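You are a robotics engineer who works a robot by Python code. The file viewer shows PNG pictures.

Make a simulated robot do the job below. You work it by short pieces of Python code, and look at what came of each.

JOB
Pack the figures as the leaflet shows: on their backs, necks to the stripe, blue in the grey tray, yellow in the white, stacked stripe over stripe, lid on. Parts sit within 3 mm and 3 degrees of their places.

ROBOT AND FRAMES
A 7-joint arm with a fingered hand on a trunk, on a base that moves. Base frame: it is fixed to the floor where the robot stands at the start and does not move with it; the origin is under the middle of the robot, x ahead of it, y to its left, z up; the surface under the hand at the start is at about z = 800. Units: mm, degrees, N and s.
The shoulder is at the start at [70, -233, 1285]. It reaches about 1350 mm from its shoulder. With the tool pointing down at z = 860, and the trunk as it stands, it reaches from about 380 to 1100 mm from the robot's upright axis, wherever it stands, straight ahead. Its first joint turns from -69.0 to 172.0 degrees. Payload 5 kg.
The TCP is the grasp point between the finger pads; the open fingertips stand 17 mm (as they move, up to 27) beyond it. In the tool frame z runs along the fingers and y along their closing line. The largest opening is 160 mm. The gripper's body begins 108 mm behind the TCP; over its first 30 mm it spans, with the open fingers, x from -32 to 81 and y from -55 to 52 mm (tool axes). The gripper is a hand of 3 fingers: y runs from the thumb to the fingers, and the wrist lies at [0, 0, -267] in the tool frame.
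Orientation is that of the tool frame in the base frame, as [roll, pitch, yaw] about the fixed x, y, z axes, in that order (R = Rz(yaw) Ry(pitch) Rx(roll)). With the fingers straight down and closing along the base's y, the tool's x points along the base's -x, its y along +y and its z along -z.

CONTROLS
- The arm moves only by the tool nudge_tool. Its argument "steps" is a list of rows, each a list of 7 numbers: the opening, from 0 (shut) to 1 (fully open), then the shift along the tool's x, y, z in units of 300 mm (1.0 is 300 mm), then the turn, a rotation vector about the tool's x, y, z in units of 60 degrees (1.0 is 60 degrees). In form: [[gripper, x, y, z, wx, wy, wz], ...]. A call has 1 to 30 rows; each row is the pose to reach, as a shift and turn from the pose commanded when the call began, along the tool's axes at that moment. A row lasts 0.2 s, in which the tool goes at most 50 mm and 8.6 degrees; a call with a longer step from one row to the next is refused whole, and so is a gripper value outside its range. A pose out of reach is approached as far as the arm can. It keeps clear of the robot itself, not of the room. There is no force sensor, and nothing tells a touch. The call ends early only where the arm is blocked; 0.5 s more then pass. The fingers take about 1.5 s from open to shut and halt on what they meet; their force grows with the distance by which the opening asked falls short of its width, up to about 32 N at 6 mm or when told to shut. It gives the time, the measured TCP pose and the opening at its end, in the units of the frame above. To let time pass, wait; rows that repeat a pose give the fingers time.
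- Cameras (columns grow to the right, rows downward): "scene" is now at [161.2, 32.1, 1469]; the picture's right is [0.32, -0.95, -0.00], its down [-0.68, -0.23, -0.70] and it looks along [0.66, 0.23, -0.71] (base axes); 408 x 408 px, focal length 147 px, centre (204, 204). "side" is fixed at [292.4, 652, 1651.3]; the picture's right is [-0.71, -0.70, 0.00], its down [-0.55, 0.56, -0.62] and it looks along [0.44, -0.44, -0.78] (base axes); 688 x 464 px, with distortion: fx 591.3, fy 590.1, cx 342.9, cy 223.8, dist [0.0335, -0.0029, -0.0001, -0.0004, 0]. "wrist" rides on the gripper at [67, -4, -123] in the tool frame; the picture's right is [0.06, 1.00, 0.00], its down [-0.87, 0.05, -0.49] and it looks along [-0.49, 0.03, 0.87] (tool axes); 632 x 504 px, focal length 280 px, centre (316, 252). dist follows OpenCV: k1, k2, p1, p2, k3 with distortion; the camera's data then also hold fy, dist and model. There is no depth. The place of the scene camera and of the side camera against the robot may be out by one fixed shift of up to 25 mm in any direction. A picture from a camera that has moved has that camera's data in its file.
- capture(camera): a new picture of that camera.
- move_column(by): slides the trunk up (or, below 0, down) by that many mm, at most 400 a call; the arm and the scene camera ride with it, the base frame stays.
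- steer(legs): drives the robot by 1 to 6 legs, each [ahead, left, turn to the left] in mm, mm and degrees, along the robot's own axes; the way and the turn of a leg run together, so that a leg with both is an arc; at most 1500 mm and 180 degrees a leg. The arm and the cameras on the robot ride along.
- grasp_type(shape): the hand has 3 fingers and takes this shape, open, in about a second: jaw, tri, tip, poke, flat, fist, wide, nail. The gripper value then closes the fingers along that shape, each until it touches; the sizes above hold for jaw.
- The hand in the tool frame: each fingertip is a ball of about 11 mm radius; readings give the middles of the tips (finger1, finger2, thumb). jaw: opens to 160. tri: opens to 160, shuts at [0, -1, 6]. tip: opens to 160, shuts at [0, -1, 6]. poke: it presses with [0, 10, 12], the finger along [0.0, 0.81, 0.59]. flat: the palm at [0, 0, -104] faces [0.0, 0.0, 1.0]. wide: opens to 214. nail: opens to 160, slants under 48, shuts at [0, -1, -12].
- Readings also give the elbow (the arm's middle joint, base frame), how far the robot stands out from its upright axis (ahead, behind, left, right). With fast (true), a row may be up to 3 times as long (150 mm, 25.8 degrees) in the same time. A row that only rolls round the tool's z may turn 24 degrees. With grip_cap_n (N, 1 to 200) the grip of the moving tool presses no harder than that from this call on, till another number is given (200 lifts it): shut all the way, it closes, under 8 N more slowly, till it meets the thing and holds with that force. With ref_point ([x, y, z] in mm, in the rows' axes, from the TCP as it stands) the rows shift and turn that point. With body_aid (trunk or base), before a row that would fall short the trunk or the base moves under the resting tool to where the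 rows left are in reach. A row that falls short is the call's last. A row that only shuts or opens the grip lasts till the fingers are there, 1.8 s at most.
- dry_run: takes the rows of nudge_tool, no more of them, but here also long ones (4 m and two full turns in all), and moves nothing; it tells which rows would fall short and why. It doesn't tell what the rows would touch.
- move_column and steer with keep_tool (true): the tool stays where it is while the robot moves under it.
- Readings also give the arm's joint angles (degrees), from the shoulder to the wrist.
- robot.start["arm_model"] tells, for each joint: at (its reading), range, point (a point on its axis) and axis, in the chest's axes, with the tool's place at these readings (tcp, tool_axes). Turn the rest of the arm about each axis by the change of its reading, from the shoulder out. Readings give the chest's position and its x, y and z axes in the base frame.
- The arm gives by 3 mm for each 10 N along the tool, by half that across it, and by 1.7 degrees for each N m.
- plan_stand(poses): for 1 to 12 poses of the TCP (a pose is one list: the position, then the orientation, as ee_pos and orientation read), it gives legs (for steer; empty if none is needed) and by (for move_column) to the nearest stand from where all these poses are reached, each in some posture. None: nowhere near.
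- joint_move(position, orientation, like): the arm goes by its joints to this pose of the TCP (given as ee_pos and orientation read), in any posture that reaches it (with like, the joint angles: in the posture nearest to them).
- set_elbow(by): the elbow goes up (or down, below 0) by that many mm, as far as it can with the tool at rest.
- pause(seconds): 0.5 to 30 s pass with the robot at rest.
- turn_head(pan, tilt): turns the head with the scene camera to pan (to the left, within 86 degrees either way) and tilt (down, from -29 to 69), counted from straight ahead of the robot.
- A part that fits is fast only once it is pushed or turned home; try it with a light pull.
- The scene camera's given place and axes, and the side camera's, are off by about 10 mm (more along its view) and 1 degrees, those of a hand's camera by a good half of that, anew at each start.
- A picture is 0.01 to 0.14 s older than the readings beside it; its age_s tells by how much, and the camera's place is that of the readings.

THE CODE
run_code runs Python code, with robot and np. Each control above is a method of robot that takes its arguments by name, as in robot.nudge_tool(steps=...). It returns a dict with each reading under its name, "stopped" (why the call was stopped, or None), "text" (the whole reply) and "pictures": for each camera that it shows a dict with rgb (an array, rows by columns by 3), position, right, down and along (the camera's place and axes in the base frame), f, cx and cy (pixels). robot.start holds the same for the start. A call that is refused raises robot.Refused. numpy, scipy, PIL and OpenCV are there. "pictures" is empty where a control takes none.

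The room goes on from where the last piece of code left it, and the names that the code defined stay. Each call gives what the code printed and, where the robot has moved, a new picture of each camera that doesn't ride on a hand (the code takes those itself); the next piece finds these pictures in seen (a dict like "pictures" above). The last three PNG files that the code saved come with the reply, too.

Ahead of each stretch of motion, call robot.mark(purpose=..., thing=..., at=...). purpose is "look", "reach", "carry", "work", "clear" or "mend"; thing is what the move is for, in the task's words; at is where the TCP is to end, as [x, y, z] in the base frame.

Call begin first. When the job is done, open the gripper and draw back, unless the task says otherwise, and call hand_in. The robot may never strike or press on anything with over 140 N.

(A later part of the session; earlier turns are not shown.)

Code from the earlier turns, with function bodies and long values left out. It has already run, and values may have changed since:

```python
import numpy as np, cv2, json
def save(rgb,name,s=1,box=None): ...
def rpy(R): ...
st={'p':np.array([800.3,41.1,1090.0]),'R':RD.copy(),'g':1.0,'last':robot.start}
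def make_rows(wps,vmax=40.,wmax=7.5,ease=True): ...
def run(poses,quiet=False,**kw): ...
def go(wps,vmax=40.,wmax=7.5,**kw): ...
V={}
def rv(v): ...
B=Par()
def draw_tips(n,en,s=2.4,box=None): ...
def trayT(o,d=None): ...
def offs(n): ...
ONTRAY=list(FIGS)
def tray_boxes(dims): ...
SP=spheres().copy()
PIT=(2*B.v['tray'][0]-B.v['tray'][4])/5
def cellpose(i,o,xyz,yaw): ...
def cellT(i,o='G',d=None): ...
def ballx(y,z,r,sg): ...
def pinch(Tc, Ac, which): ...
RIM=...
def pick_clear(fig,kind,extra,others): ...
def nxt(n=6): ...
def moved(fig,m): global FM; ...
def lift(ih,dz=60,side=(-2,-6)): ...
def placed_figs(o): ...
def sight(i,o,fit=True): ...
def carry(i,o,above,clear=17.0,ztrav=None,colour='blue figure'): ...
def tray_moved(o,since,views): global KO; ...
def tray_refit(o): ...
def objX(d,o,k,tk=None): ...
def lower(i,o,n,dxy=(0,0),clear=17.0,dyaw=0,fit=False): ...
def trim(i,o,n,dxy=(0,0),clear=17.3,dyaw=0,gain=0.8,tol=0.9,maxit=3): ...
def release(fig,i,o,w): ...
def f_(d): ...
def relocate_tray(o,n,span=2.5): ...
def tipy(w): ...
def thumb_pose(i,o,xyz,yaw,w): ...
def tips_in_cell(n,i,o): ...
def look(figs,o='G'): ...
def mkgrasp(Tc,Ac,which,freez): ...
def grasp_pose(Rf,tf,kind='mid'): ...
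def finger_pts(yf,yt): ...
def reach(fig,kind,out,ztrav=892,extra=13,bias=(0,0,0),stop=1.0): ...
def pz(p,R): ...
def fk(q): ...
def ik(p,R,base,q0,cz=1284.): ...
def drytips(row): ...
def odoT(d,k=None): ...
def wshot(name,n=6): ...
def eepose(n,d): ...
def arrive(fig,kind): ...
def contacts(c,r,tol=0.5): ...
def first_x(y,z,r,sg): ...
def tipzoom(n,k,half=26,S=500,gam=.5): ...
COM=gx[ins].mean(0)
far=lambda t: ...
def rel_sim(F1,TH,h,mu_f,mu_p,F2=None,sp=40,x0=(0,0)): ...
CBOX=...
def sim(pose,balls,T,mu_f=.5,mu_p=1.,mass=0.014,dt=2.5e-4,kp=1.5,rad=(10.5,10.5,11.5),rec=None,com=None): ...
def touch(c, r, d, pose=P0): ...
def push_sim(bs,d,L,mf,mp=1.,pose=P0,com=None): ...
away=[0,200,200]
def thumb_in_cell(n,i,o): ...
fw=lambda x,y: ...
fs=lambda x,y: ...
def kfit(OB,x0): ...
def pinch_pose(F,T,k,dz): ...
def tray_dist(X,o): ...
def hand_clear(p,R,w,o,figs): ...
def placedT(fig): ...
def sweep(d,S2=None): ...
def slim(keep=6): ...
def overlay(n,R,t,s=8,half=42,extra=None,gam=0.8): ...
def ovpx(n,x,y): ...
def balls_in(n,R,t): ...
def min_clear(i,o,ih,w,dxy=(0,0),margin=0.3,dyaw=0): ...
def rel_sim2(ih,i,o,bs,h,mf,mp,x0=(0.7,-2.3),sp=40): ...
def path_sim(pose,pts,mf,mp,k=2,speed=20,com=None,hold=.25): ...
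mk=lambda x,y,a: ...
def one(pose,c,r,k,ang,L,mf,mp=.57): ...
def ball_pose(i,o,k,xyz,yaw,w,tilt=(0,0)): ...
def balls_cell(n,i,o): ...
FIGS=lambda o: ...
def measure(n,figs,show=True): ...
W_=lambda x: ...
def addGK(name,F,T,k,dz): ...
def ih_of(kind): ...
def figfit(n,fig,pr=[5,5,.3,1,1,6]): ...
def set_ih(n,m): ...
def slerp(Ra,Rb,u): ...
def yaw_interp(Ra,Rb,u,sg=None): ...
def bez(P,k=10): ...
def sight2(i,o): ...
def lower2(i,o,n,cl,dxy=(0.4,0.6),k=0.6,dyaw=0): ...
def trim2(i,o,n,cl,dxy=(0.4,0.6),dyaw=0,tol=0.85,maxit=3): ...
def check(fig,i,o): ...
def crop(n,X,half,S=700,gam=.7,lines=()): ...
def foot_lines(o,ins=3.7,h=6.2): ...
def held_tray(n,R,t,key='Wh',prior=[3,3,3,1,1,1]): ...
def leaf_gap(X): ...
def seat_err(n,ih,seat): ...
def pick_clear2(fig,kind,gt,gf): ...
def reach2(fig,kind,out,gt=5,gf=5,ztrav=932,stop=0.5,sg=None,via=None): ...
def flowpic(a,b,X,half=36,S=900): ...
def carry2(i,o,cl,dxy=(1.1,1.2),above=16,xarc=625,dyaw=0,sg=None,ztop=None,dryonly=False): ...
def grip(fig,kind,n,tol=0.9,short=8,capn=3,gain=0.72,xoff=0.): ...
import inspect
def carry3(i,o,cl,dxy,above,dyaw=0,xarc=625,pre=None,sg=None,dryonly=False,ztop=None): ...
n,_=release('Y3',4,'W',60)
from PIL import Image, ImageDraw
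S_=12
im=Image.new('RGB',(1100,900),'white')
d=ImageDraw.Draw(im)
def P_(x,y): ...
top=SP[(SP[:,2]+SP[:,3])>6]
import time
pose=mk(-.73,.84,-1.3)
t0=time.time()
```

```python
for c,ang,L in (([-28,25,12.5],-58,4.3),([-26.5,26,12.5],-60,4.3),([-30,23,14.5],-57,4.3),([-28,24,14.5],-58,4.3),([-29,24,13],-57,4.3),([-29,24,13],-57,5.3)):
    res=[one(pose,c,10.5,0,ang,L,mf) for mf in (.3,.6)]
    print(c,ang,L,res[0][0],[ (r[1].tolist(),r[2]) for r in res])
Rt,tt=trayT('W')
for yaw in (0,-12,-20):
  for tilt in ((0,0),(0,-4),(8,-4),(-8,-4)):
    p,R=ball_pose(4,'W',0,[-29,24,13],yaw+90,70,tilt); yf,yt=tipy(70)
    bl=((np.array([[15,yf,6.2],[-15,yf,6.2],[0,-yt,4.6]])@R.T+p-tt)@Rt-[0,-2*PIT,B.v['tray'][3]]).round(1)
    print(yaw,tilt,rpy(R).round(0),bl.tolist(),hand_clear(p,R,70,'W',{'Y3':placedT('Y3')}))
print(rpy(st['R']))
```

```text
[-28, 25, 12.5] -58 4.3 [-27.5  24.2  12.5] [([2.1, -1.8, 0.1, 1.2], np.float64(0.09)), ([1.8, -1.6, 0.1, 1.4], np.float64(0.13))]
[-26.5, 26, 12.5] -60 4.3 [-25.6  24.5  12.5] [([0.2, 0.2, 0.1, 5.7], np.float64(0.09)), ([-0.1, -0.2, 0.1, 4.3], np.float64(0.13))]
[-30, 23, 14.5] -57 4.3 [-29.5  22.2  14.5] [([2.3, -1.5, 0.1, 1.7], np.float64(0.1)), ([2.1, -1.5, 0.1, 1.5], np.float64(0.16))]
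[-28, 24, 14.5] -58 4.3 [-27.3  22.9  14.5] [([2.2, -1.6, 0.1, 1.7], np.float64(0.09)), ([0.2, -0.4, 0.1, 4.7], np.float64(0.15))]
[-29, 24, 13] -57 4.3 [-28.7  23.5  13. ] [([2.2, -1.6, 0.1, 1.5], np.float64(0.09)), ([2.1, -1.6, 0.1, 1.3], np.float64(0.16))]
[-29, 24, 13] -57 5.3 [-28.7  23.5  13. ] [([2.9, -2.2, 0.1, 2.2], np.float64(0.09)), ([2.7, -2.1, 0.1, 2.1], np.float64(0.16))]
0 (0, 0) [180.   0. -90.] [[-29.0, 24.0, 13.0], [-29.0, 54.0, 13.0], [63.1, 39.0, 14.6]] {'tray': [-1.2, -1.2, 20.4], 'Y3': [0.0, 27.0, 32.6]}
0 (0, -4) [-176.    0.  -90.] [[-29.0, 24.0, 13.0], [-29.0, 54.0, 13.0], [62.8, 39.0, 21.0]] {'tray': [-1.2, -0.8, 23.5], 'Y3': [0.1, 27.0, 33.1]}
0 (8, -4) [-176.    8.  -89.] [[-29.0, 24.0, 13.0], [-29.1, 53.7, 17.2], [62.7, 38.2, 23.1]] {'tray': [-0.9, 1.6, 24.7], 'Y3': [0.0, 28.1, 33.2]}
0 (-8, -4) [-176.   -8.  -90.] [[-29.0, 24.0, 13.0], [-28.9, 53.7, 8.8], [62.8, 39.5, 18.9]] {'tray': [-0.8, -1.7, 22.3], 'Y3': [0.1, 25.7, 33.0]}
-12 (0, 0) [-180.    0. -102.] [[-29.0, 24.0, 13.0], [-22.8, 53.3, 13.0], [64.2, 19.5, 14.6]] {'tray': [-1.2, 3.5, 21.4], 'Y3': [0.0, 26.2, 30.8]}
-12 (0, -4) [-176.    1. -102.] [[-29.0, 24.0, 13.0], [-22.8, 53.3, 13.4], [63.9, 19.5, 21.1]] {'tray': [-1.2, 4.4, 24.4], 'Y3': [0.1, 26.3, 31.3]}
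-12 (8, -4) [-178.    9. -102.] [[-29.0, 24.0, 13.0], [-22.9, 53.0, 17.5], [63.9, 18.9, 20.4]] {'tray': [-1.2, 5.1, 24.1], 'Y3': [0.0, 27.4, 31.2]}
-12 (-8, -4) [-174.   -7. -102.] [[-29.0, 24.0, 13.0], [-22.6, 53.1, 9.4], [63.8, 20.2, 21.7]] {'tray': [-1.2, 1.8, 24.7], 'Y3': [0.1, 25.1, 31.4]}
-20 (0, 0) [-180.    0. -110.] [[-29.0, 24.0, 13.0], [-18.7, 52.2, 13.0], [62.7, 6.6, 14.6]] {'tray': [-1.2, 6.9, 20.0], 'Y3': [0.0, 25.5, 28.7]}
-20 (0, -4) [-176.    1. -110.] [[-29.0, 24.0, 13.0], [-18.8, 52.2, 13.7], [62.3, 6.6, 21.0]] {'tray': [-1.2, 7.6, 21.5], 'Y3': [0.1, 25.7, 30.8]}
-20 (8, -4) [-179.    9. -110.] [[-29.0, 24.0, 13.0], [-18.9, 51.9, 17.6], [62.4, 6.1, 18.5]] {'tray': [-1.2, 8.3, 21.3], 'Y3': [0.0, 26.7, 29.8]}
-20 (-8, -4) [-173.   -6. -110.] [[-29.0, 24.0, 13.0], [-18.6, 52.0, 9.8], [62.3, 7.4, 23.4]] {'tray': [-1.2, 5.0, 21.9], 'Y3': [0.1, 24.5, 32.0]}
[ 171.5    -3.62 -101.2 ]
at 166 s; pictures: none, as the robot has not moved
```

```python
for c,ang,L in (([-31,21,15.5],-55,4.2),([-30,22,15.5],-55,4.2),([-32,20,15.5],-55,4.2),([-30.5,21.5,16.5],-55,4.2),([-30.5,21.5,15.5],-52,4.2)):
    res=[one(pose,c,10.5,0,ang,L,mf) for mf in (.3,.6)]
    print(c,ang,L,res[0][0],[ (r[1].tolist(),r[2]) for r in res])
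for w in (60,70):
  for yaw in (-11,):
    for tilt in ((0,0),(4,-6),(4,-12),(4,6)):
      out=[]
      for c in ([-33.5,25.5,15.5],[-30.7,21.3,15.5],[-28.2,17.8,15.5]):
        p,R=ball_pose(4,'W',0,c,yaw+90,w,tilt); out.append(hand_clear(p,R,w,'W',{'Y3':placedT('Y3')}))
      yf,yt=tipy(w); bl=((np.array([[15,yf,6.2],[-15,yf,6.2],[0,-yt,4.6]])@R.T+p-tt)@Rt-[0,-2*PIT,B.v['tray'][3]]).round(1)
      print(w,tilt,rpy(R).round(0),bl.tolist(),out)
```

```text
[-31, 21, 15.5] -55 4.2 [-30.7  20.6  15.5] [([2.3, -1.4, 0.1, 1.5], np.float64(0.1)), ([2.2, -1.4, 0.1, 1.4], np.float64(0.17))]
[-30, 22, 15.5] -55 4.2 [-29.5  21.3  15.5] [([2.2, -1.5, 0.1, 1.4], np.float64(0.1)), ([2.1, -1.5, 0.1, 1.2], np.float64(0.16))]
[-32, 20, 15.5] -55 4.2 [-31.9  19.8  15.5] [([2.3, -1.4, 0.1, 1.6], np.float64(0.1)), ([2.2, -1.3, 0.1, 1.5], np.float64(0.17))]
[-30.5, 21.5, 16.5] -55 4.2 [-29.6  20.2  16.5] [([2.3, -1.4, 0.1, 1.5], np.float64(0.1)), ([2.2, -1.4, 0.1, 1.3], np.float64(0.18))]
[-30.5, 21.5, 15.5] -52 4.2 [-30.1  21.   15.5] [([2.4, -1.5, 0.1, 1.0], np.float64(0.1)), ([2.2, -1.5, 0.1, 0.9], np.float64(0.17))]
60 (0, 0) [-180.    0. -101.] [[-28.2, 17.8, 15.5], [-22.5, 47.2, 15.5], [55.3, 16.9, 17.1]] [{'tray': [0.5, 0.6, 11.3], 'Y3': [4.1, 28.5, 16.9]}, {'tray': [0.5, 2.5, 13.3], 'Y3': [0.0, 24.5, 19.6]}, {'tray': [0.5, 4.8, 15.2], 'Y3': [-3.0, 21.3, 22.5]}]
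60 (4, -6) [-175.    5. -101.] [[-28.2, 17.8, 15.5], [-22.6, 47.2, 18.1], [54.6, 16.4, 25.7]] [{'tray': [0.2, 3.0, 17.8], 'Y3': [4.1, 29.4, 18.7]}, {'tray': [-0.0, 4.8, 19.4], 'Y3': [0.0, 25.4, 21.4]}, {'tray': [0.7, 6.9, 20.9], 'Y3': [-3.0, 22.2, 24.1]}]
60 (4, -12) [-169.    6. -100.] [[-28.2, 17.8, 15.5], [-22.8, 47.1, 18.7], [53.1, 16.1, 34.3]] [{'tray': [-0.1, 4.1, 24.2], 'Y3': [4.1, 29.6, 21.8]}, {'tray': [0.0, 6.1, 23.9], 'Y3': [0.0, 25.6, 24.2]}, {'tray': [2.0, 8.2, 22.2], 'Y3': [-3.0, 22.4, 26.6]}]
60 (4, 6) [ 173.    3. -101.] [[-28.2, 17.8, 15.5], [-22.4, 47.2, 17.0], [55.0, 17.1, 8.3]] [{'tray': [1.6, 2.0, 5.6], 'Y3': [4.1, 29.0, 16.4]}, {'tray': [0.8, 2.6, 8.1], 'Y3': [0.0, 25.0, 19.2]}, {'tray': [0.6, 4.3, 10.4], 'Y3': [-3.0, 21.8, 22.0]}]
70 (0, 0) [-180.    0. -101.] [[-28.2, 17.8, 15.5], [-22.5, 47.2, 15.5], [65.1, 15.0, 17.1]] [{'tray': [0.8, 0.6, 18.8], 'Y3': [4.1, 28.5, 26.5]}, {'tray': [0.6, 1.9, 21.1], 'Y3': [0.0, 24.5, 29.5]}, {'tray': [0.6, 4.2, 23.3], 'Y3': [-3.0, 21.3, 32.4]}]
70 (4, -6) [-175.    5. -101.] [[-28.2, 17.8, 15.5], [-22.6, 47.2, 18.1], [64.4, 14.5, 26.6]] [{'tray': [0.5, 2.8, 24.5], 'Y3': [4.1, 29.4, 28.1]}, {'tray': [0.0, 4.3, 26.5], 'Y3': [0.0, 25.4, 31.0]}, {'tray': [0.3, 6.3, 27.9], 'Y3': [-3.0, 22.2, 33.8]}]
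70 (4, -12) [-169.    6. -100.] [[-28.2, 17.8, 15.5], [-22.8, 47.1, 18.7], [62.7, 14.2, 36.2]] [{'tray': [-0.1, 3.7, 29.6], 'Y3': [4.1, 29.6, 30.8]}, {'tray': [-0.1, 5.5, 28.1], 'Y3': [0.0, 25.6, 33.4]}, {'tray': [1.3, 7.6, 27.3], 'Y3': [-3.0, 22.4, 36.0]}]
70 (4, 6) [ 173.    3. -101.] [[-28.2, 17.8, 15.5], [-22.4, 47.2, 17.0], [64.7, 15.2, 7.1]] [{'tray': [2.2, 2.2, 14.2], 'Y3': [4.1, 29.0, 26.2]}, {'tray': [1.1, 2.4, 16.9], 'Y3': [0.0, 25.0, 29.1]}, {'tray': [0.8, 3.9, 19.3], 'Y3': [-3.0, 21.8, 31.0]}]
at 166 s; pictures: none, as the robot has not moved
```

```python
W_N=64; TL=(4,5)
pA,RA=ball_pose(4,'W',0,[-33.0,25.2,16.9],79,W_N,TL)
dp,dR=offs(n); p0=st['p'].copy()
pM,RM=ball_pose(4,'W',0,[-40,18,22],79,W_N,(2,6))
wps=[(p0+[0,5,1.5],None,None,8),(pM+dp*.7,dR@RM,W_N/160,14),(pA+dp*.7,dR@RA,W_N/160,8)]
ps=make_rows(wps)
for q,R,g in ps: print(hand_clear(q-dp*.7,R,g*160,'W',{'Y3':placedT('Y3')}))
robot.mark(purpose='mend',thing='yellow figure',at=pA.round(1).tolist())
run(ps)
n=look(['Y3'],'W'); print(balls_cell(n,4,'W'),hand_clear(*eepose(n,B.v),V[n]['width'],'W',{'Y3':placedT('Y3')}))
save(draw_tips(n,n,3,(150,90,510,380)),'a.png')
```

```text
{'tray': [6.6, 8.5, 3.7], 'Y3': [6.3, 15.0, 9.3]}
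{'tray': [11.1, 8.2, 7.0], 'Y3': [7.5, 24.6, 14.1]}
{'tray': [5.4, 5.0, 9.2], 'Y3': [5.2, 27.7, 18.1]}
{'tray': [2.7, 3.5, 10.7], 'Y3': [4.6, 29.3, 20.6]}
{'t': 167.4, 'ee_pos': [712.6, -88.2, 890.2], 'orientation': [174.4, 3.1, -101.0], 'width': 63.1, 'fingertips': [[14.8, 42.3, 5.5], [-14.9, 41.6, 7.8], [0.1, -44.5, 4.6]], 'joint angles': [116.1, 62.2, -128.4, 124.6, -70.2, 7.6, -19.8], 'stopped': None}
err [-1.68 -0.59 -0.44] [ 0.18 -0.09  0.09]
w106 edges 271/284 cross 174 med 0.32 e_w106 [-0.7   1.08  0.54 -0.01  0.02  0.02] tcp [711.72 -87.61 890.89]
Y3 LIES [-0.73  0.85 -0.4 ] [-0.45  2.55 -0.  ] yaw~-1.4 rel 0.046
tips [[-34.1, 25.1, 18.0], [-27.8, 54.2, 17.3], [53.7, 23.0, 11.1]]
[[-34.   24.9  17.3]
 [-28.2  54.3  18.9]
 [ 52.3  23.4  11.2]] {'tray': [3.4, 4.0, 9.3], 'Y3': [4.9, 29.1, 18.7]}
at 167 s; pictures: scene, side, b.png, a.png
```

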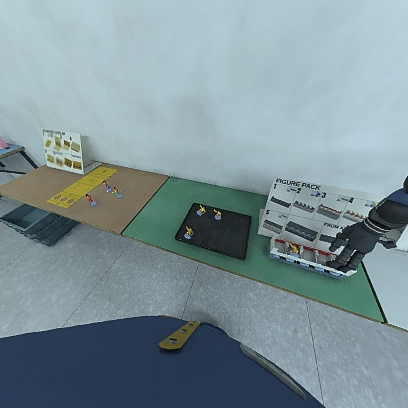

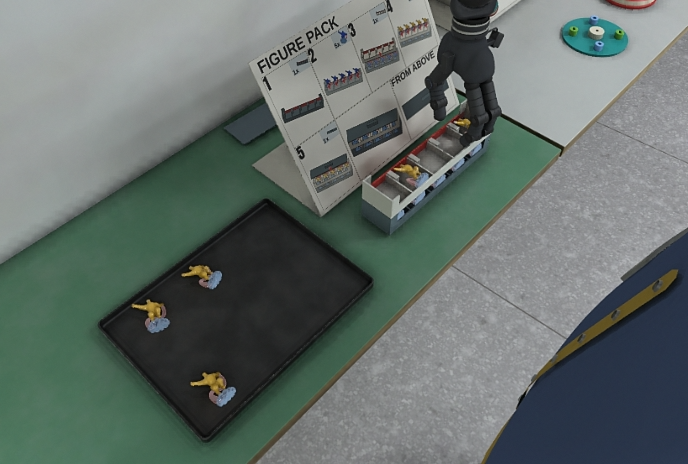

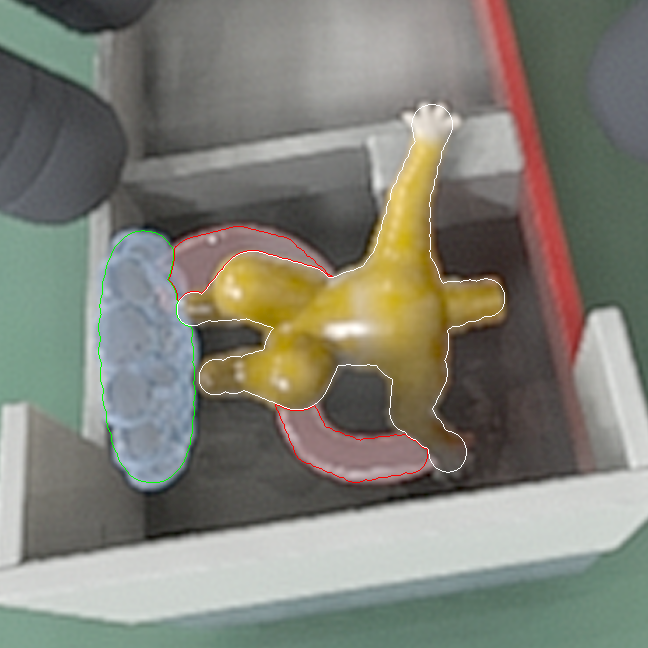

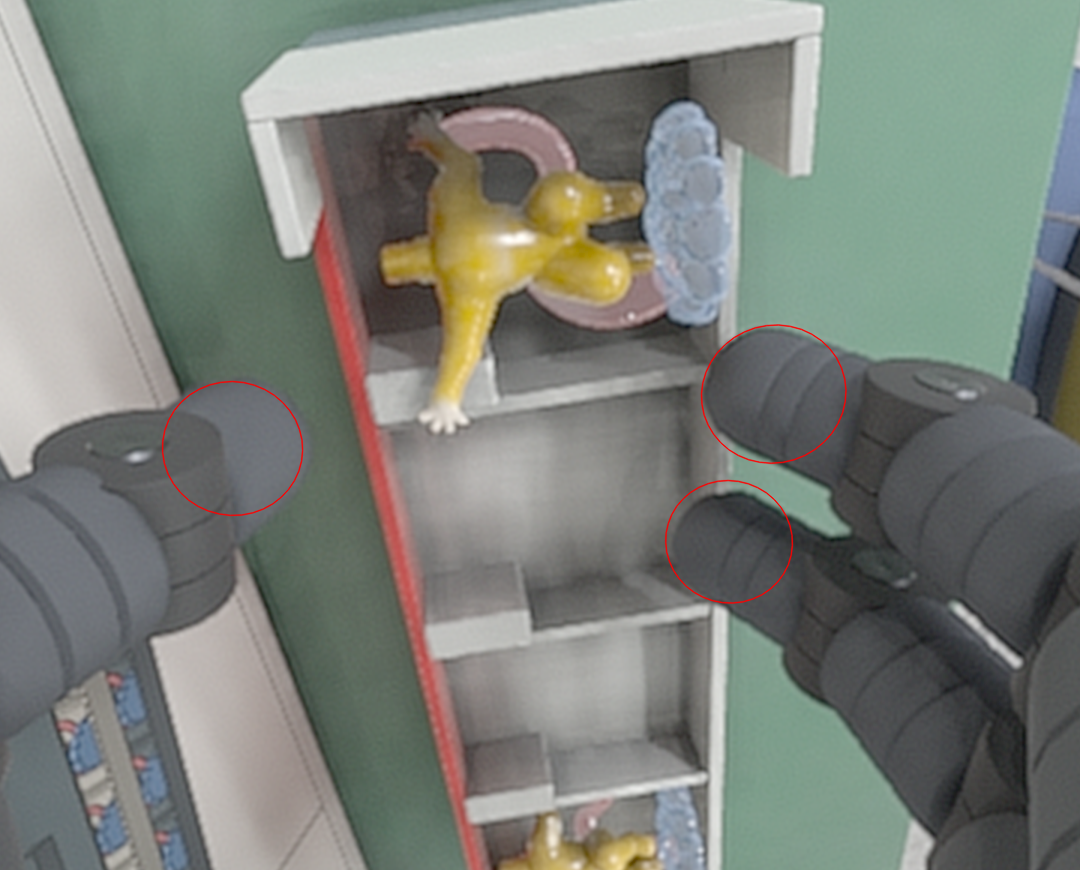

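```python
b0=balls_cell(n,4,'W')[0]; d=np.array([np.cos(np.radians(-55)),np.sin(np.radians(-55)),0]); s=touch(b0,10.5,d,mk(-.73,.85,-1.4)); print(s,np.linalg.norm(s-b0))
L=np.linalg.norm(s-b0)+3.4; Rt,tt=trayT('W'); p0=st['p'].copy()
r=go([(p0+Rt@d*L+[0,0,-.3],None,None,3.5)])
n=look(['Y3'],'W'); print(balls_cell(n,4,'W'),hand_clear(*eepose(n,B.v),V[n]['width'],'W',{'Y3':placedT('Y3')}))
```

```text
[-29.96  19.13  17.3 ] 7.039999999999528
{'t': 168.6, 'ee_pos': [719.2, -96.2, 889.0], 'orientation': [174.3, 3.2, -100.9], 'width': 63.2, 'fingertips': [[15.1, 42.9, 5.9], [-14.9, 41.6, 7.8], [0.1, -44.5, 4.6]], 'joint angles': [116.1, 62.5, -128.4, 123.3, -70.5, 7.9, -21.4], 'stopped': None}
err [-1.1  -0.06 -1.34] [ 0.29 -0.01  0.2 ]
w107 edges 254/264 cross 165 med 0.33 e_w107 [-0.13  0.05  0.68  0.02  0.01 -0.02] tcp [718.62 -96.32 889.72]
Y3 LIES [ 3.79 -2.06 -0.25] [-1.7   1.63  4.92] yaw~4.0 rel 0.043
tips [[-27.9, 16.1, 16.5], [-21.0, 45.4, 16.1], [60.5, 14.3, 9.9]]
[[-27.2  16.1  16.1]
 [-21.4  45.5  17.8]
 [ 59.2  14.7  10. ]] {'tray': [1.2, 5.6, 14.9], 'Y3': [0.5, 25.3, 22.5]}
at 169 s; pictures: scene, side, b.png
```

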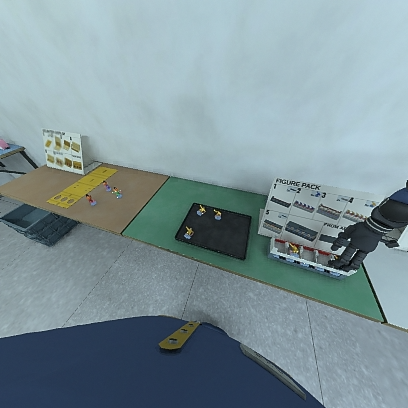

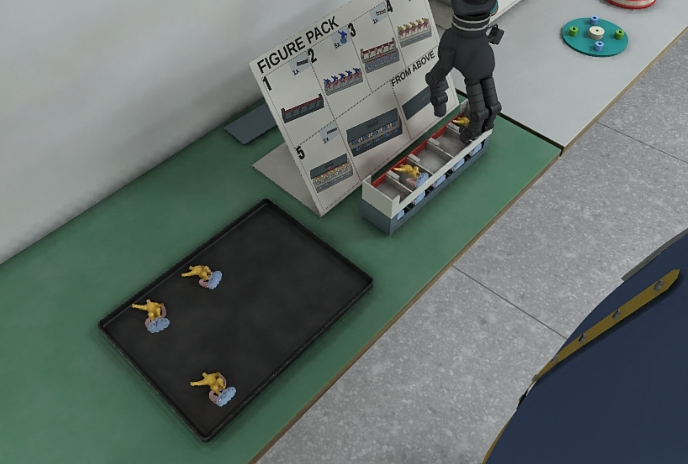

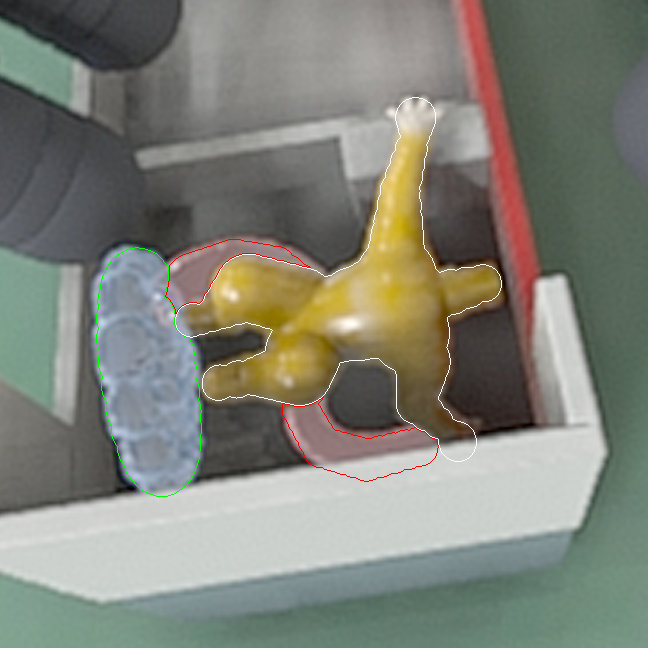

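```python
pose=mk(3.79,-2.06,4.0)
for c,ang,L in (([25,2,17.5],-160,2.6),([25,4,17.5],-160,2.6),([25,0,17.5],-160,2.6),([25,2,17.5],-150,2.6),([25,2,17.5],-170,2.6),([25,4,16.5],-155,2.6)):
    res=[one(pose,c,11.5,2,ang,L,mf) for mf in (.3,.6)]
    print(c,ang,L,res[0][0],[ (r[1].tolist(),r[2]) for r in res])
for c,ang,L in (([31,31,18],-125,2.6),([31,31,18],-135,2.6),([33,29,18],-130,2.6)):
    res=[one(pose,c,11.5,2,ang,L,mf) for mf in (.3,.6)]
    print(c,ang,L,res[0][0],[ (r[1].tolist(),r[2]) for r in res])
```

```text
[25, 2, 17.5] -160 2.6 [24.4  1.8 17.5] [([1.3, -2.7, 0.1, 2.7], np.float64(0.11)), ([1.4, -2.7, 0.1, 2.9], np.float64(0.17))]
[25, 4, 17.5] -160 2.6 [23.6  3.5 17.5] [([1.3, -2.7, 0.1, 2.8], np.float64(0.11)), ([1.4, -2.7, 0.1, 3.0], np.float64(0.16))]
[25, 0, 17.5] -160 2.6 [24.9 -0.  17.5] [([1.3, -2.7, 0.1, 2.6], np.float64(0.11)), ([1.4, -2.7, 0.1, 2.8], np.float64(0.17))]
[25, 2, 17.5] -150 2.6 [24.4  1.7 17.5] [([1.5, -2.9, 0.1, 2.0], np.float64(0.1)), ([1.6, -3.0, 0.1, 2.3], np.float64(0.16))]
[25, 2, 17.5] -170 2.6 [24.4  1.9 17.5] [([1.2, -2.4, 0.1, 3.5], np.float64(0.11)), ([1.3, -2.5, 0.1, 3.6], np.float64(0.17))]
[25, 4, 16.5] -155 2.6 [24.9  3.9 16.5] [([1.3, -2.9, 0.1, 2.5], np.float64(0.1)), ([1.5, -2.9, 0.1, 2.7], np.float64(0.16))]
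[31, 31, 18] -125 2.6 [30.5 30.3 18. ] [([1.9, -4.0, 0.1, 3.2], np.float64(0.12)), ([2.0, -3.9, 0.1, 3.2], np.float64(0.19))]
[31, 31, 18] -135 2.6 [30.4 30.4 18. ] [([1.8, -3.9, 0.1, 3.8], np.float64(0.12)), ([1.9, -3.8, 0.1, 3.8], np.float64(0.19))]
[33, 29, 18] -130 2.6 [32.3 28.1 18. ] [([1.8, -3.9, 0.1, 3.5], np.float64(0.12)), ([1.9, -3.9, 0.1, 3.5], np.float64(0.19))]
at 169 s; pictures: none, as the robot has not moved
```

```python
for c,ang,L in (([25,2,17.5],-140,3.0),([25,2,17.5],-130,3.0),([24,4,17.5],-140,3.0),([24,4,17.5],-130,3.0),([25,5,16.5],-135,3.0),([25,0,17.5],-135,3.0)):
    res=[one(pose,c,11.5,2,ang,L,mf) for mf in (.3,.6)]
    print(c,ang,L,res[0][0],[ (r[1].tolist(),r[2]) for r in res])
for tilt in ((4,5),(0,0),(0,-6)):
  for c in ([33,7,22],[28.5,6,17.5],[24.2,2.5,17.5],[21.5,0.3,17.5]):
    p,R=ball_pose(4,'W',2,c,79,64,tilt); print(tilt,c,hand_clear(p,R,64,'W',{'Y3':placedT('Y3')}))
```

```text
[25, 2, 17.5] -140 3.0 [24.5  1.6 17.5] [([1.4, -3.3, 0.1, 0.9], np.float64(0.1)), ([1.5, -3.3, 0.1, 1.3], np.float64(0.16))]
[25, 2, 17.5] -130 3.0 [24.5  1.4 17.5] [([1.8, -3.5, 0.1, 0.3], np.float64(0.09)), ([1.9, -3.6, 0.1, 0.7], np.float64(0.16))]
[24, 4, 17.5] -140 3.0 [23.6  3.6 17.5] [([1.4, -3.3, 0.1, 1.0], np.float64(0.1)), ([1.5, -3.4, 0.1, 1.4], np.float64(0.17))]
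[24, 4, 17.5] -130 3.0 [32.1 13.7 17.5] [([3.8, -2.1, 0.1, 4.1], np.float64(0.05)), ([3.8, -2.1, 0.1, 4.0], np.float64(0.05))]
[25, 5, 16.5] -135 3.0 [25.6  5.6 16.5] [([2.4, -2.8, 0.1, 3.6], np.float64(0.12)), ([2.6, -2.7, 0.1, 3.6], np.float64(0.22))]
[25, 0, 17.5] -135 3.0 [24.9 -0.1 17.5] [([1.6, -3.4, 0.1, 0.5], np.float64(0.09)), ([1.7, -3.4, 0.1, 1.0], np.float64(0.17))]
(4, 5) [33, 7, 22] {'tray': [17.3, 22.1, 5.2], 'Y3': [24.0, 33.1, 6.2]}
(4, 5) [28.5, 6, 17.5] {'tray': [20.0, 20.5, 2.3], 'Y3': [25.9, 33.1, 1.8]}
(4, 5) [24.2, 2.5, 17.5] {'tray': [21.7, 23.2, -0.3], 'Y3': [29.6, 34.1, -0.4]}
(4, 5) [21.5, 0.3, 17.5] {'tray': [23.2, 25.1, -1.8], 'Y3': [32.1, 34.9, -2.1]}
(0, 0) [33, 7, 22] {'tray': [17.6, 14.1, 5.8], 'Y3': [21.0, 29.2, 6.2]}
(0, 0) [28.5, 6, 17.5] {'tray': [18.4, 13.8, 3.1], 'Y3': [23.9, 30.0, 1.8]}
(0, 0) [24.2, 2.5, 17.5] {'tray': [22.0, 17.2, 0.8], 'Y3': [27.9, 31.1, -0.4]}
(0, 0) [21.5, 0.3, 17.5] {'tray': [23.4, 19.5, -0.5], 'Y3': [30.6, 32.1, -2.1]}
(0, -6) [33, 7, 22] {'tray': [11.6, 7.3, 5.7], 'Y3': [18.1, 26.1, 6.2]}
(0, -6) [28.5, 6, 17.5] {'tray': [14.0, 8.8, 3.9], 'Y3': [22.1, 27.6, 1.8]}
(0, -6) [24.2, 2.5, 17.5] {'tray': [18.2, 12.9, 1.1], 'Y3': [26.5, 28.7, -0.4]}
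(0, -6) [21.5, 0.3, 17.5] {'tray': [20.8, 15.4, 0.1], 'Y3': [29.3, 29.8, -2.1]}
at 169 s; pictures: none, as the robot has not moved
```

```python
TL=(-8,-3)
for c in ([33,7,22],[27.8,3.8,17.6],[24.7,1,17.5],[22,-1.2,17.5]):
    p,R=ball_pose(4,'W',2,c,79,64,TL); print(c,hand_clear(p,R,64,'W',{'Y3':placedT('Y3')}))
dp,dR=offs(n); p0=st['p'].copy()
pM,RM=ball_pose(4,'W',2,[37,8,22],79,64,(-5,-1)); pA,RA=ball_pose(4,'W',2,[28.3,4.0,17.8],79,64,TL)
wps=[(p0+[-4,3,4],None,None,8),(pM+dp*.5,dR@RM,None,14),(pA+dp*.5,dR@RA,None,7)]
ps=make_rows(wps); hc=[hand_clear(q-dp*.5,R,g*160,'W',{'Y3':placedT('Y3')}) for q,R,g in ps]
for h in hc: print(h)
assert min(min(h['tray']) for h in hc)>2 and min(min(h['Y3']) for h in hc)>1.5
robot.mark(purpose='mend',thing='yellow figure',at=pA.round(1).tolist())
run(ps)
n=look(['Y3'],'W'); print(balls_cell(n,4,'W'),hand_clear(*eepose(n,B.v),V[n]['width'],'W',{'Y3':placedT('Y3')}))
save(draw_tips(n,n,3,(150,90,510,380)),'a.png')
```

```text
[33, 7, 22] {'tray': [14.5, 7.5, 6.6], 'Y3': [19.3, 25.7, 6.1]}
[27.8, 3.8, 17.6] {'tray': [16.6, 9.8, 3.5], 'Y3': [23.5, 26.4, 2.1]}
[24.7, 1, 17.5] {'tray': [19.4, 12.6, 1.1], 'Y3': [26.7, 27.3, -0.4]}
[22, -1.2, 17.5] {'tray': [21.9, 15.2, -0.2], 'Y3': [29.4, 28.5, -2.0]}
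{'tray': [3.6, 6.2, 15.2], 'Y3': [3.8, 27.8, 22.8]}
{'tray': [6.2, 5.6, 11.8], 'Y3': [8.0, 28.0, 16.5]}
{'tray': [11.5, 6.6, 9.6], 'Y3': [13.3, 25.8, 9.9]}
{'tray': [14.0, 7.8, 6.4], 'Y3': [18.2, 25.5, 6.8]}
{'tray': [15.3, 8.3, 4.4], 'Y3': [21.3, 25.7, 4.4]}
{'tray': [16.3, 9.3, 3.6], 'Y3': [23.1, 26.1, 2.6]}
{'t': 170.2, 'ee_pos': [686.1, -105.4, 888.9], 'orientation': [-175.5, -7.4, -101.6], 'width': 63.7, 'fingertips': [[15.1, 42.9, 5.9], [-15.2, 42.9, 7.8], [0.1, -44.5, 4.6]], 'joint angles': [117.6, 59.4, -130.9, 133.6, -75.5, -7.0, -8.6], 'stopped': None}
err [-1.39  0.71 -1.19] [ 0.19  0.04 -0.42]
w108 edges 257/265 cross 140 med 0.31 e_w108 [-0.94  0.43  0.53  0.01  0.02  0.05] tcp [ 685.34 -105.4   889.66]
Y3 LIES [ 3.07 -2.38 -0.24] [-0.13  1.41  4.61] yaw~3.8 rel 0.055
tips [[-60.6, 6.3, 11.6], [-54.3, 35.5, 5.9], [27.9, 4.2, 17.8]]
[[-60.1   6.3  11.3]
 [-54.   35.4   7.5]
 [ 26.8   4.5  17.7]] {'tray': [17.3, 10.2, 3.3], 'Y3': [23.6, 27.2, 1.8]}
at 170 s; pictures: scene, side, b.png, a.png
```

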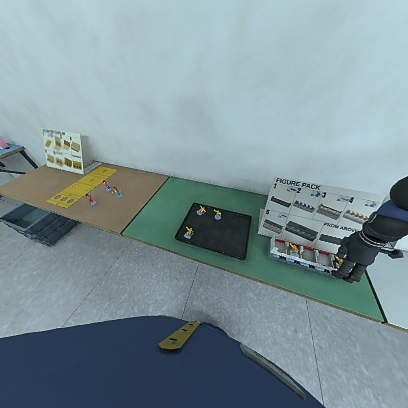

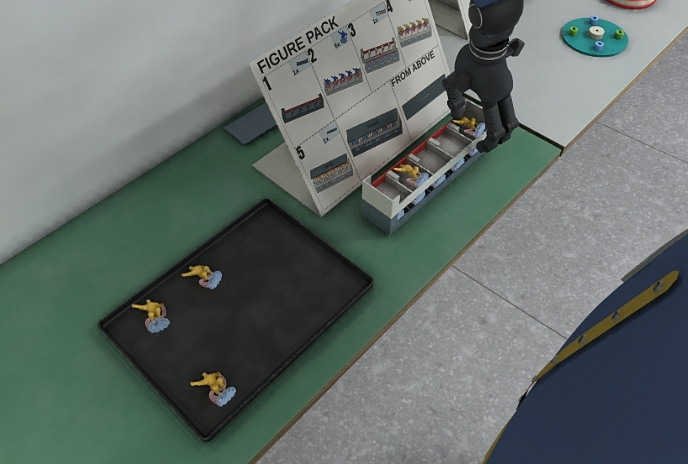

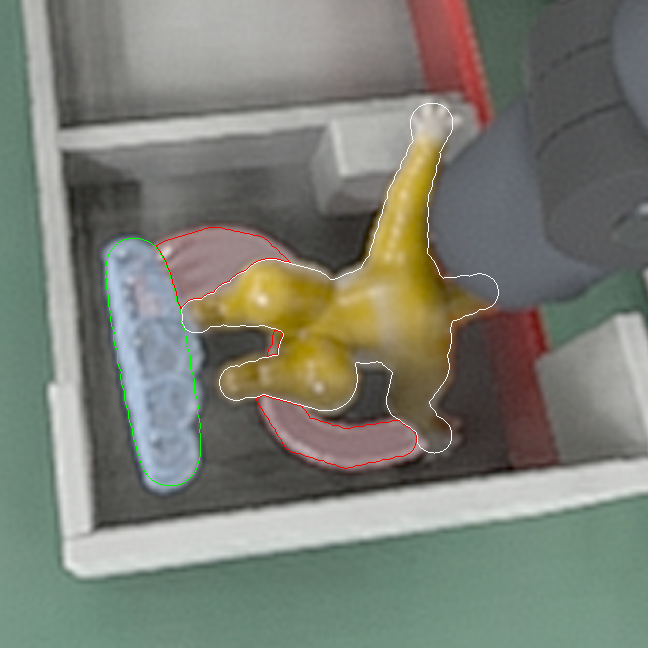

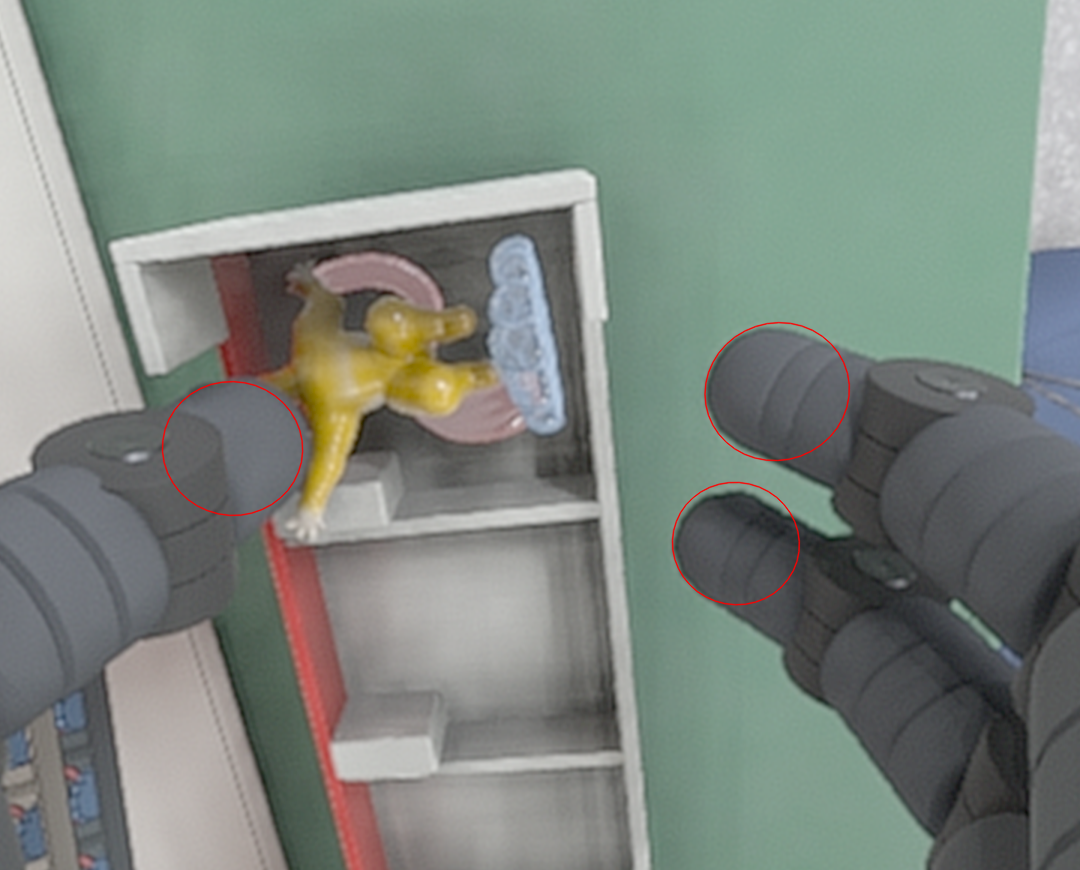

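```python
pose=mk(3.3,-2.3,3.9); b0=balls_cell(n,4,'W')[2]; te,Re=eepose(n,B.v); Rt,tt=trayT('W')
for c,ang,L in (([24,2.5,17.7],-135,2.6),([24,2,17.7],-135,2.6),([24,2.5,17.7],-125,2.6),(b0,-145,2.6)):
    res=[one(pose,c,11.5,2,ang,L,mf) for mf in (.3,.6)]
    e=res[0][0]+L*np.array([np.cos(np.radians(ang)),np.sin(np.radians(ang)),0]); p=te+Rt@(e-b0)
    fp=finger_pts(*tipy(63.7)); X=fp[:,:3]@Re.T+p; dd=tray_dist(X,'W')-fp[:,3]; j=dd.argmin()
    print(c,ang,L,res[0][0],[ (r[1].tolist(),r[2]) for r in res],e.round(1),dd[j].round(1),fp[j].round(1),((X[j]-tt)@Rt-[0,-2*PIT,18.25]).round(1))
```

```text
[24, 2.5, 17.7] -135 2.6 [23.5  2.  17.7] [([1.4, -3.5, 0.1, 0.9], np.float64(0.1)), ([1.5, -3.5, 0.1, 1.4], np.float64(0.17))] [21.7  0.2 17.7] 1.1 [  0.  -48.2  -7.8  12.8   2. ] [25.7  1.  30.3]
[24, 2, 17.7] -135 2.6 [23.6  1.6 17.7] [([1.4, -3.5, 0.1, 0.9], np.float64(0.09)), ([1.5, -3.5, 0.1, 1.3], np.float64(0.17))] [21.8 -0.2 17.7] 0.7 [  0.  -48.2  -7.8  12.8   2. ] [25.8  0.6 30.3]
[24, 2.5, 17.7] -125 2.6 [23.5  1.8 17.7] [([1.7, -3.6, 0.1, 0.4], np.float64(0.09)), ([1.8, -3.7, 0.1, 0.9], np.float64(0.16))] [22.  -0.3 17.7] 0.6 [  0.  -48.2  -7.8  12.8   2. ] [26.1  0.5 30.3]
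[26.8  4.5 17.7] -145 2.6 [23.4  2.1 17.7] [([1.1, -3.3, 0.1, 1.6], np.float64(0.1)), ([1.2, -3.3, 0.1, 1.9], np.float64(0.17))] [21.3  0.6 17.7] 1.7 [  0.  -48.2  -7.8  12.8   2. ] [25.3  1.4 30.3]
at 170 s; pictures: none, as the robot has not moved
```

```python
d=np.array([np.cos(np.radians(-139)),np.sin(np.radians(-139)),0]); p0=st['p'].copy()
r=go([(p0+Rt@d*5.9,None,None,3.)])
n=look(['Y3'],'W'); print(balls_cell(n,4,'W'),hand_clear(*eepose(n,B.v),V[n]['width'],'W',{'Y3':placedT('Y3')}))
```

```text
{'t': 171.1, 'ee_pos': [683.6, -110.9, 888.9], 'orientation': [-175.6, -7.4, -101.5], 'width': 63.7, 'fingertips': [[15.1, 42.9, 5.9], [-15.2, 42.9, 7.8], [0.1, -44.5, 4.6]], 'joint angles': [117.8, 60.2, -131.0, 133.9, -75.8, -7.2, -9.2], 'stopped': None}
err [ 0.55 -0.9  -1.19] [ 0.21  0.14 -0.33]
w109 edges 253/262 cross 136 med 0.31 e_w109 [-0.89  0.91  0.32  0.01  0.02  0.05] tcp [ 681.84 -109.99  889.73]
Y3 LIES [ 2.8  -2.7  -0.32] [-0.08  1.28  3.41] yaw~2.7 rel 0.059
tips [[-64.1, 1.7, 11.8], [-57.9, 30.8, 6.0], [24.4, -0.4, 17.8]]
[[-63.6   1.7  11.5]
 [-57.6  30.8   7.6]
 [ 23.3  -0.1  17.7]] {'tray': [20.6, 13.6, 0.4], 'Y3': [27.0, 27.3, -0.5]}
at 171 s; pictures: scene, side, b.png
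```

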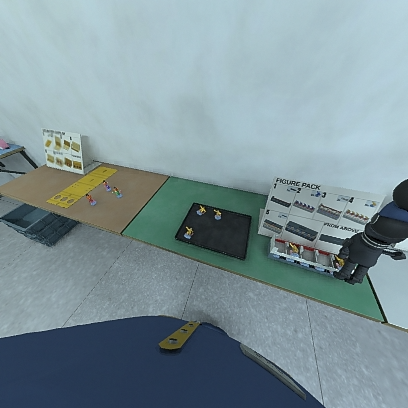

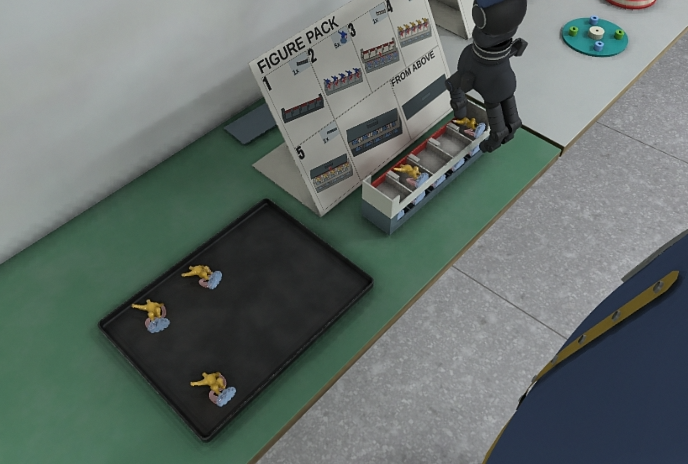

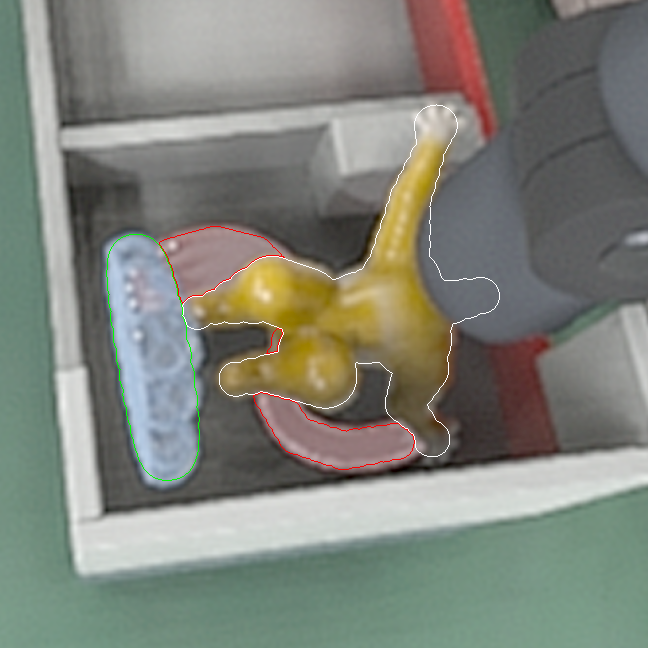

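```python
yf,yt=tipy(63.7); bt=np.array([0,-yt,4.6]); c0=st['p']+st['R']@bt; Rn=rv([-3.5,0,0])@st['R']; pn=c0+[-1.4,-0.5,0]-Rn@bt
r=run([((st['p']+pn)/2,rv([-1.75,0,0])@st['R'],st['g']),(pn,Rn,st['g'])])
n=look(['Y3'],'W'); print(balls_cell(n,4,'W'),hand_clear(*eepose(n,B.v),V[n]['width'],'W',{'Y3':placedT('Y3')}))
```

```text
{'t': 171.9, 'ee_pos': [679.7, -111.7, 889.8], 'orientation': [-174.5, -10.7, -101.5], 'width': 63.7, 'fingertips': [[15.1, 42.9, 5.9], [-15.2, 42.9, 7.8], [0.1, -44.5, 4.6]], 'joint angles': [117.3, 57.5, -131.3, 134.8, -77.8, -8.9, -5.6], 'stopped': None}
err [-1.95 -1.26  0.24] [ 0.26 -0.28 -0.15]
w110 edges 251/254 cross 146 med 0.35 e_w110 [-0.86  0.76  0.09  0.01  0.02  0.03] tcp [ 678.97 -110.71  889.7 ]
Y3 LIES [ 0.82 -3.64 -0.3 ] [-0.32  0.71  0.74] yaw~0.3 rel 0.056
tips [[-66.9, 0.5, 11.9], [-60.7, 29.2, 4.4], [21.5, -1.1, 18.6]]
[[-66.4   0.4  11.6]
 [-60.4  29.3   6. ]
 [ 20.4  -0.7  18.5]] {'tray': [23.3, 15.9, 1.8], 'Y3': [28.0, 27.4, -0.2]}
at 172 s; pictures: scene, side, b.png
```

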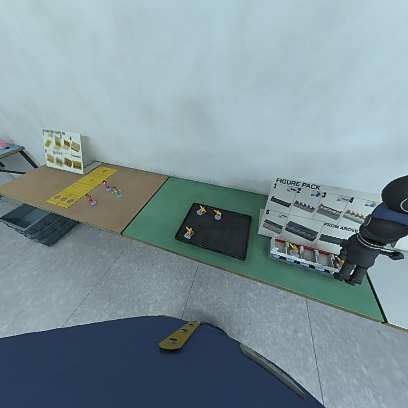

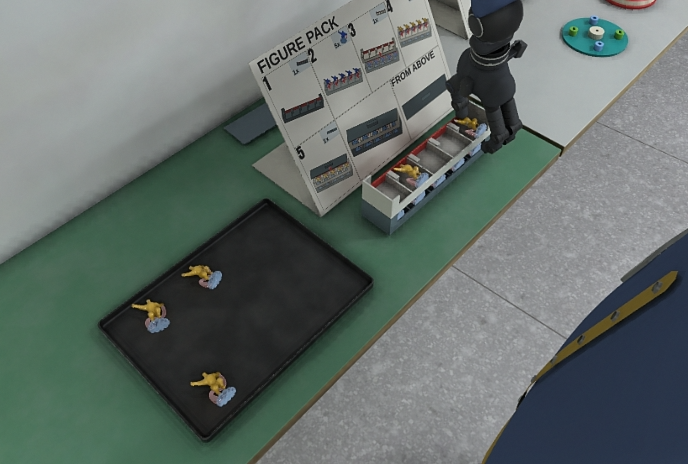

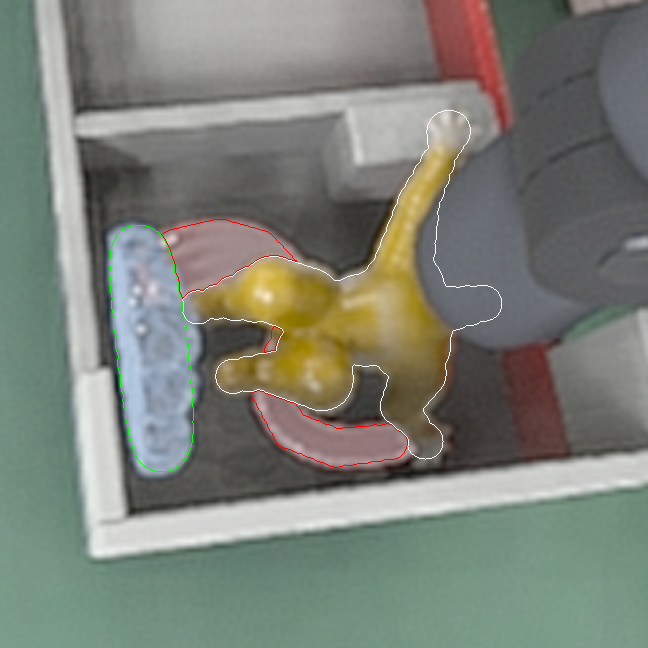

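```python
slim()
for f in ONTRAY:
    print(f,B.v[f])
    for kind in ('axL','axR'):
        for gt,gf in ((2,5),(3,4),(4,3),(6,2)):
            print('  ',kind,gt,gf,pick_clear2(f,kind,gt,gf))
print(RIM)
```

```text
Y1 [662.45 532.88   1.93]
   axL 2 5 ([-0.0, 0.3, 42.2], 'Y4', 57.9)
   axL 3 4 ([0.9, 0.1, 41.9], 'Y4', 57.1)
   axL 4 3 ([1.9, -0.0, 41.7], 'Y4', 56.2)
   axL 6 2 ([2.8, -0.1, 41.2], 'Y4', 54.9)
   axR 2 5 ([0.4, -1.0, 42.3], 'Y4', 57.1)
   axR 3 4 ([0.2, -0.4, 42.5], 'Y4', 56.2)
   axR 4 3 ([0.1, 0.6, 42.6], 'Y4', 55.4)
   axR 6 2 ([-0.1, 1.5, 43.0], 'Y4', 53.9)
Y4 [827.3  525.69 -15.9 ]
   axL 2 5 ([71.6, 43.1, 2.4], 'Y5', 51.2)
   axL 3 4 ([71.7, 43.1, 1.5], 'Y5', 51.4)
   axL 4 3 ([71.7, 43.1, 0.6], 'Y5', 51.7)
   axL 6 2 ([71.8, 43.2, -1.1], 'Y5', 52.3)
   axR 2 5 ([39.6, 14.7, 2.5], 'Y5', 50.4)
   axR 3 4 ([40.0, 15.0, 1.7], 'Y5', 50.4)
   axR 4 3 ([40.4, 15.3, 0.9], 'Y5', 50.3)
   axR 6 2 ([40.7, 15.7, -0.7], 'Y5', 50.3)
Y5 [830.78 427.09  16.31]
   axL 2 5 ([66.5, 80.4, 0.1], 'Y4', 59.9)
   axL 3 4 ([65.6, 79.5, -0.7], 'Y4', 59.8)
   axL 4 3 ([64.7, 78.6, -1.5], 'Y4', 59.8)
   axL 6 2 ([63.8, 77.7, -3.1], 'Y4', 59.7)
   axR 2 5 ([81.3, 83.4, -0.0], 'Y4', 59.7)
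   axR 3 4 ([80.3, 82.4, -0.9], 'Y4', 59.4)
   axR 4 3 ([79.3, 81.4, -1.7], 'Y4', 59.2)
   axR 6 2 ([78.3, 80.4, -3.6], 'Y4', 58.9)
[[[612.  238.  800. ]
  [619.  595.  816.5]]

 [[879.  238.  800. ]
  [887.  595.  816.5]]

 [[612.  236.  800. ]
  [887.  244.  816.5]]

 [[612.  589.  800. ]
  [887.  597.  816.5]]]
at 172 s; pictures: none, as the robot has not moved
```

```python
n=reach2('Y4','axL',[[0.5,1,9,8],[-2,3,42,24]],gt=2.6,gf=5,ztrav=942,stop=6)
```

```text
20 tray gap 21.3 every row is in reach
{'t': 176.4, 'ee_pos': [821.9, 517.3, 835.2], 'orientation': [171.7, 4.9, -95.0], 'width': 60.4, 'fingertips': [[15.0, 41.4, 5.6], [-15.1, 40.2, 6.3], [0.4, -42.3, 5.5]], 'joint angles': [98.7, 0.1, -113.4, 88.7, -61.2, 16.8, 5.2], 'stopped': None}
err [-2.71 -1.35 -1.55] [ 0.1  -0.02  0.11]
w111 ['Y4'] [-0.22 -0.66 -1.2  -0.01 -0.01  0.  ] t [827.42 525.6  819.61] rpy [  0.22   1.35 -14.84] sd [0.05 0.23 0.35 0.43 0.41 0.29] rel 0.035 [827.3  525.69 -15.9 ]
TCP in fig (array([ -2.28, -10.2 ,  14.93]), array([  8.28,  -4.88, 100.93])) want ([0.51, -7.27, 10.96], np.float64(191.14)) [[-40.0, -32.7, 13.4], [-45.6, -3.3, 15.9], [37.4, -1.6, 4.4]]
at 176 s; pictures: scene, side, a.png
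```

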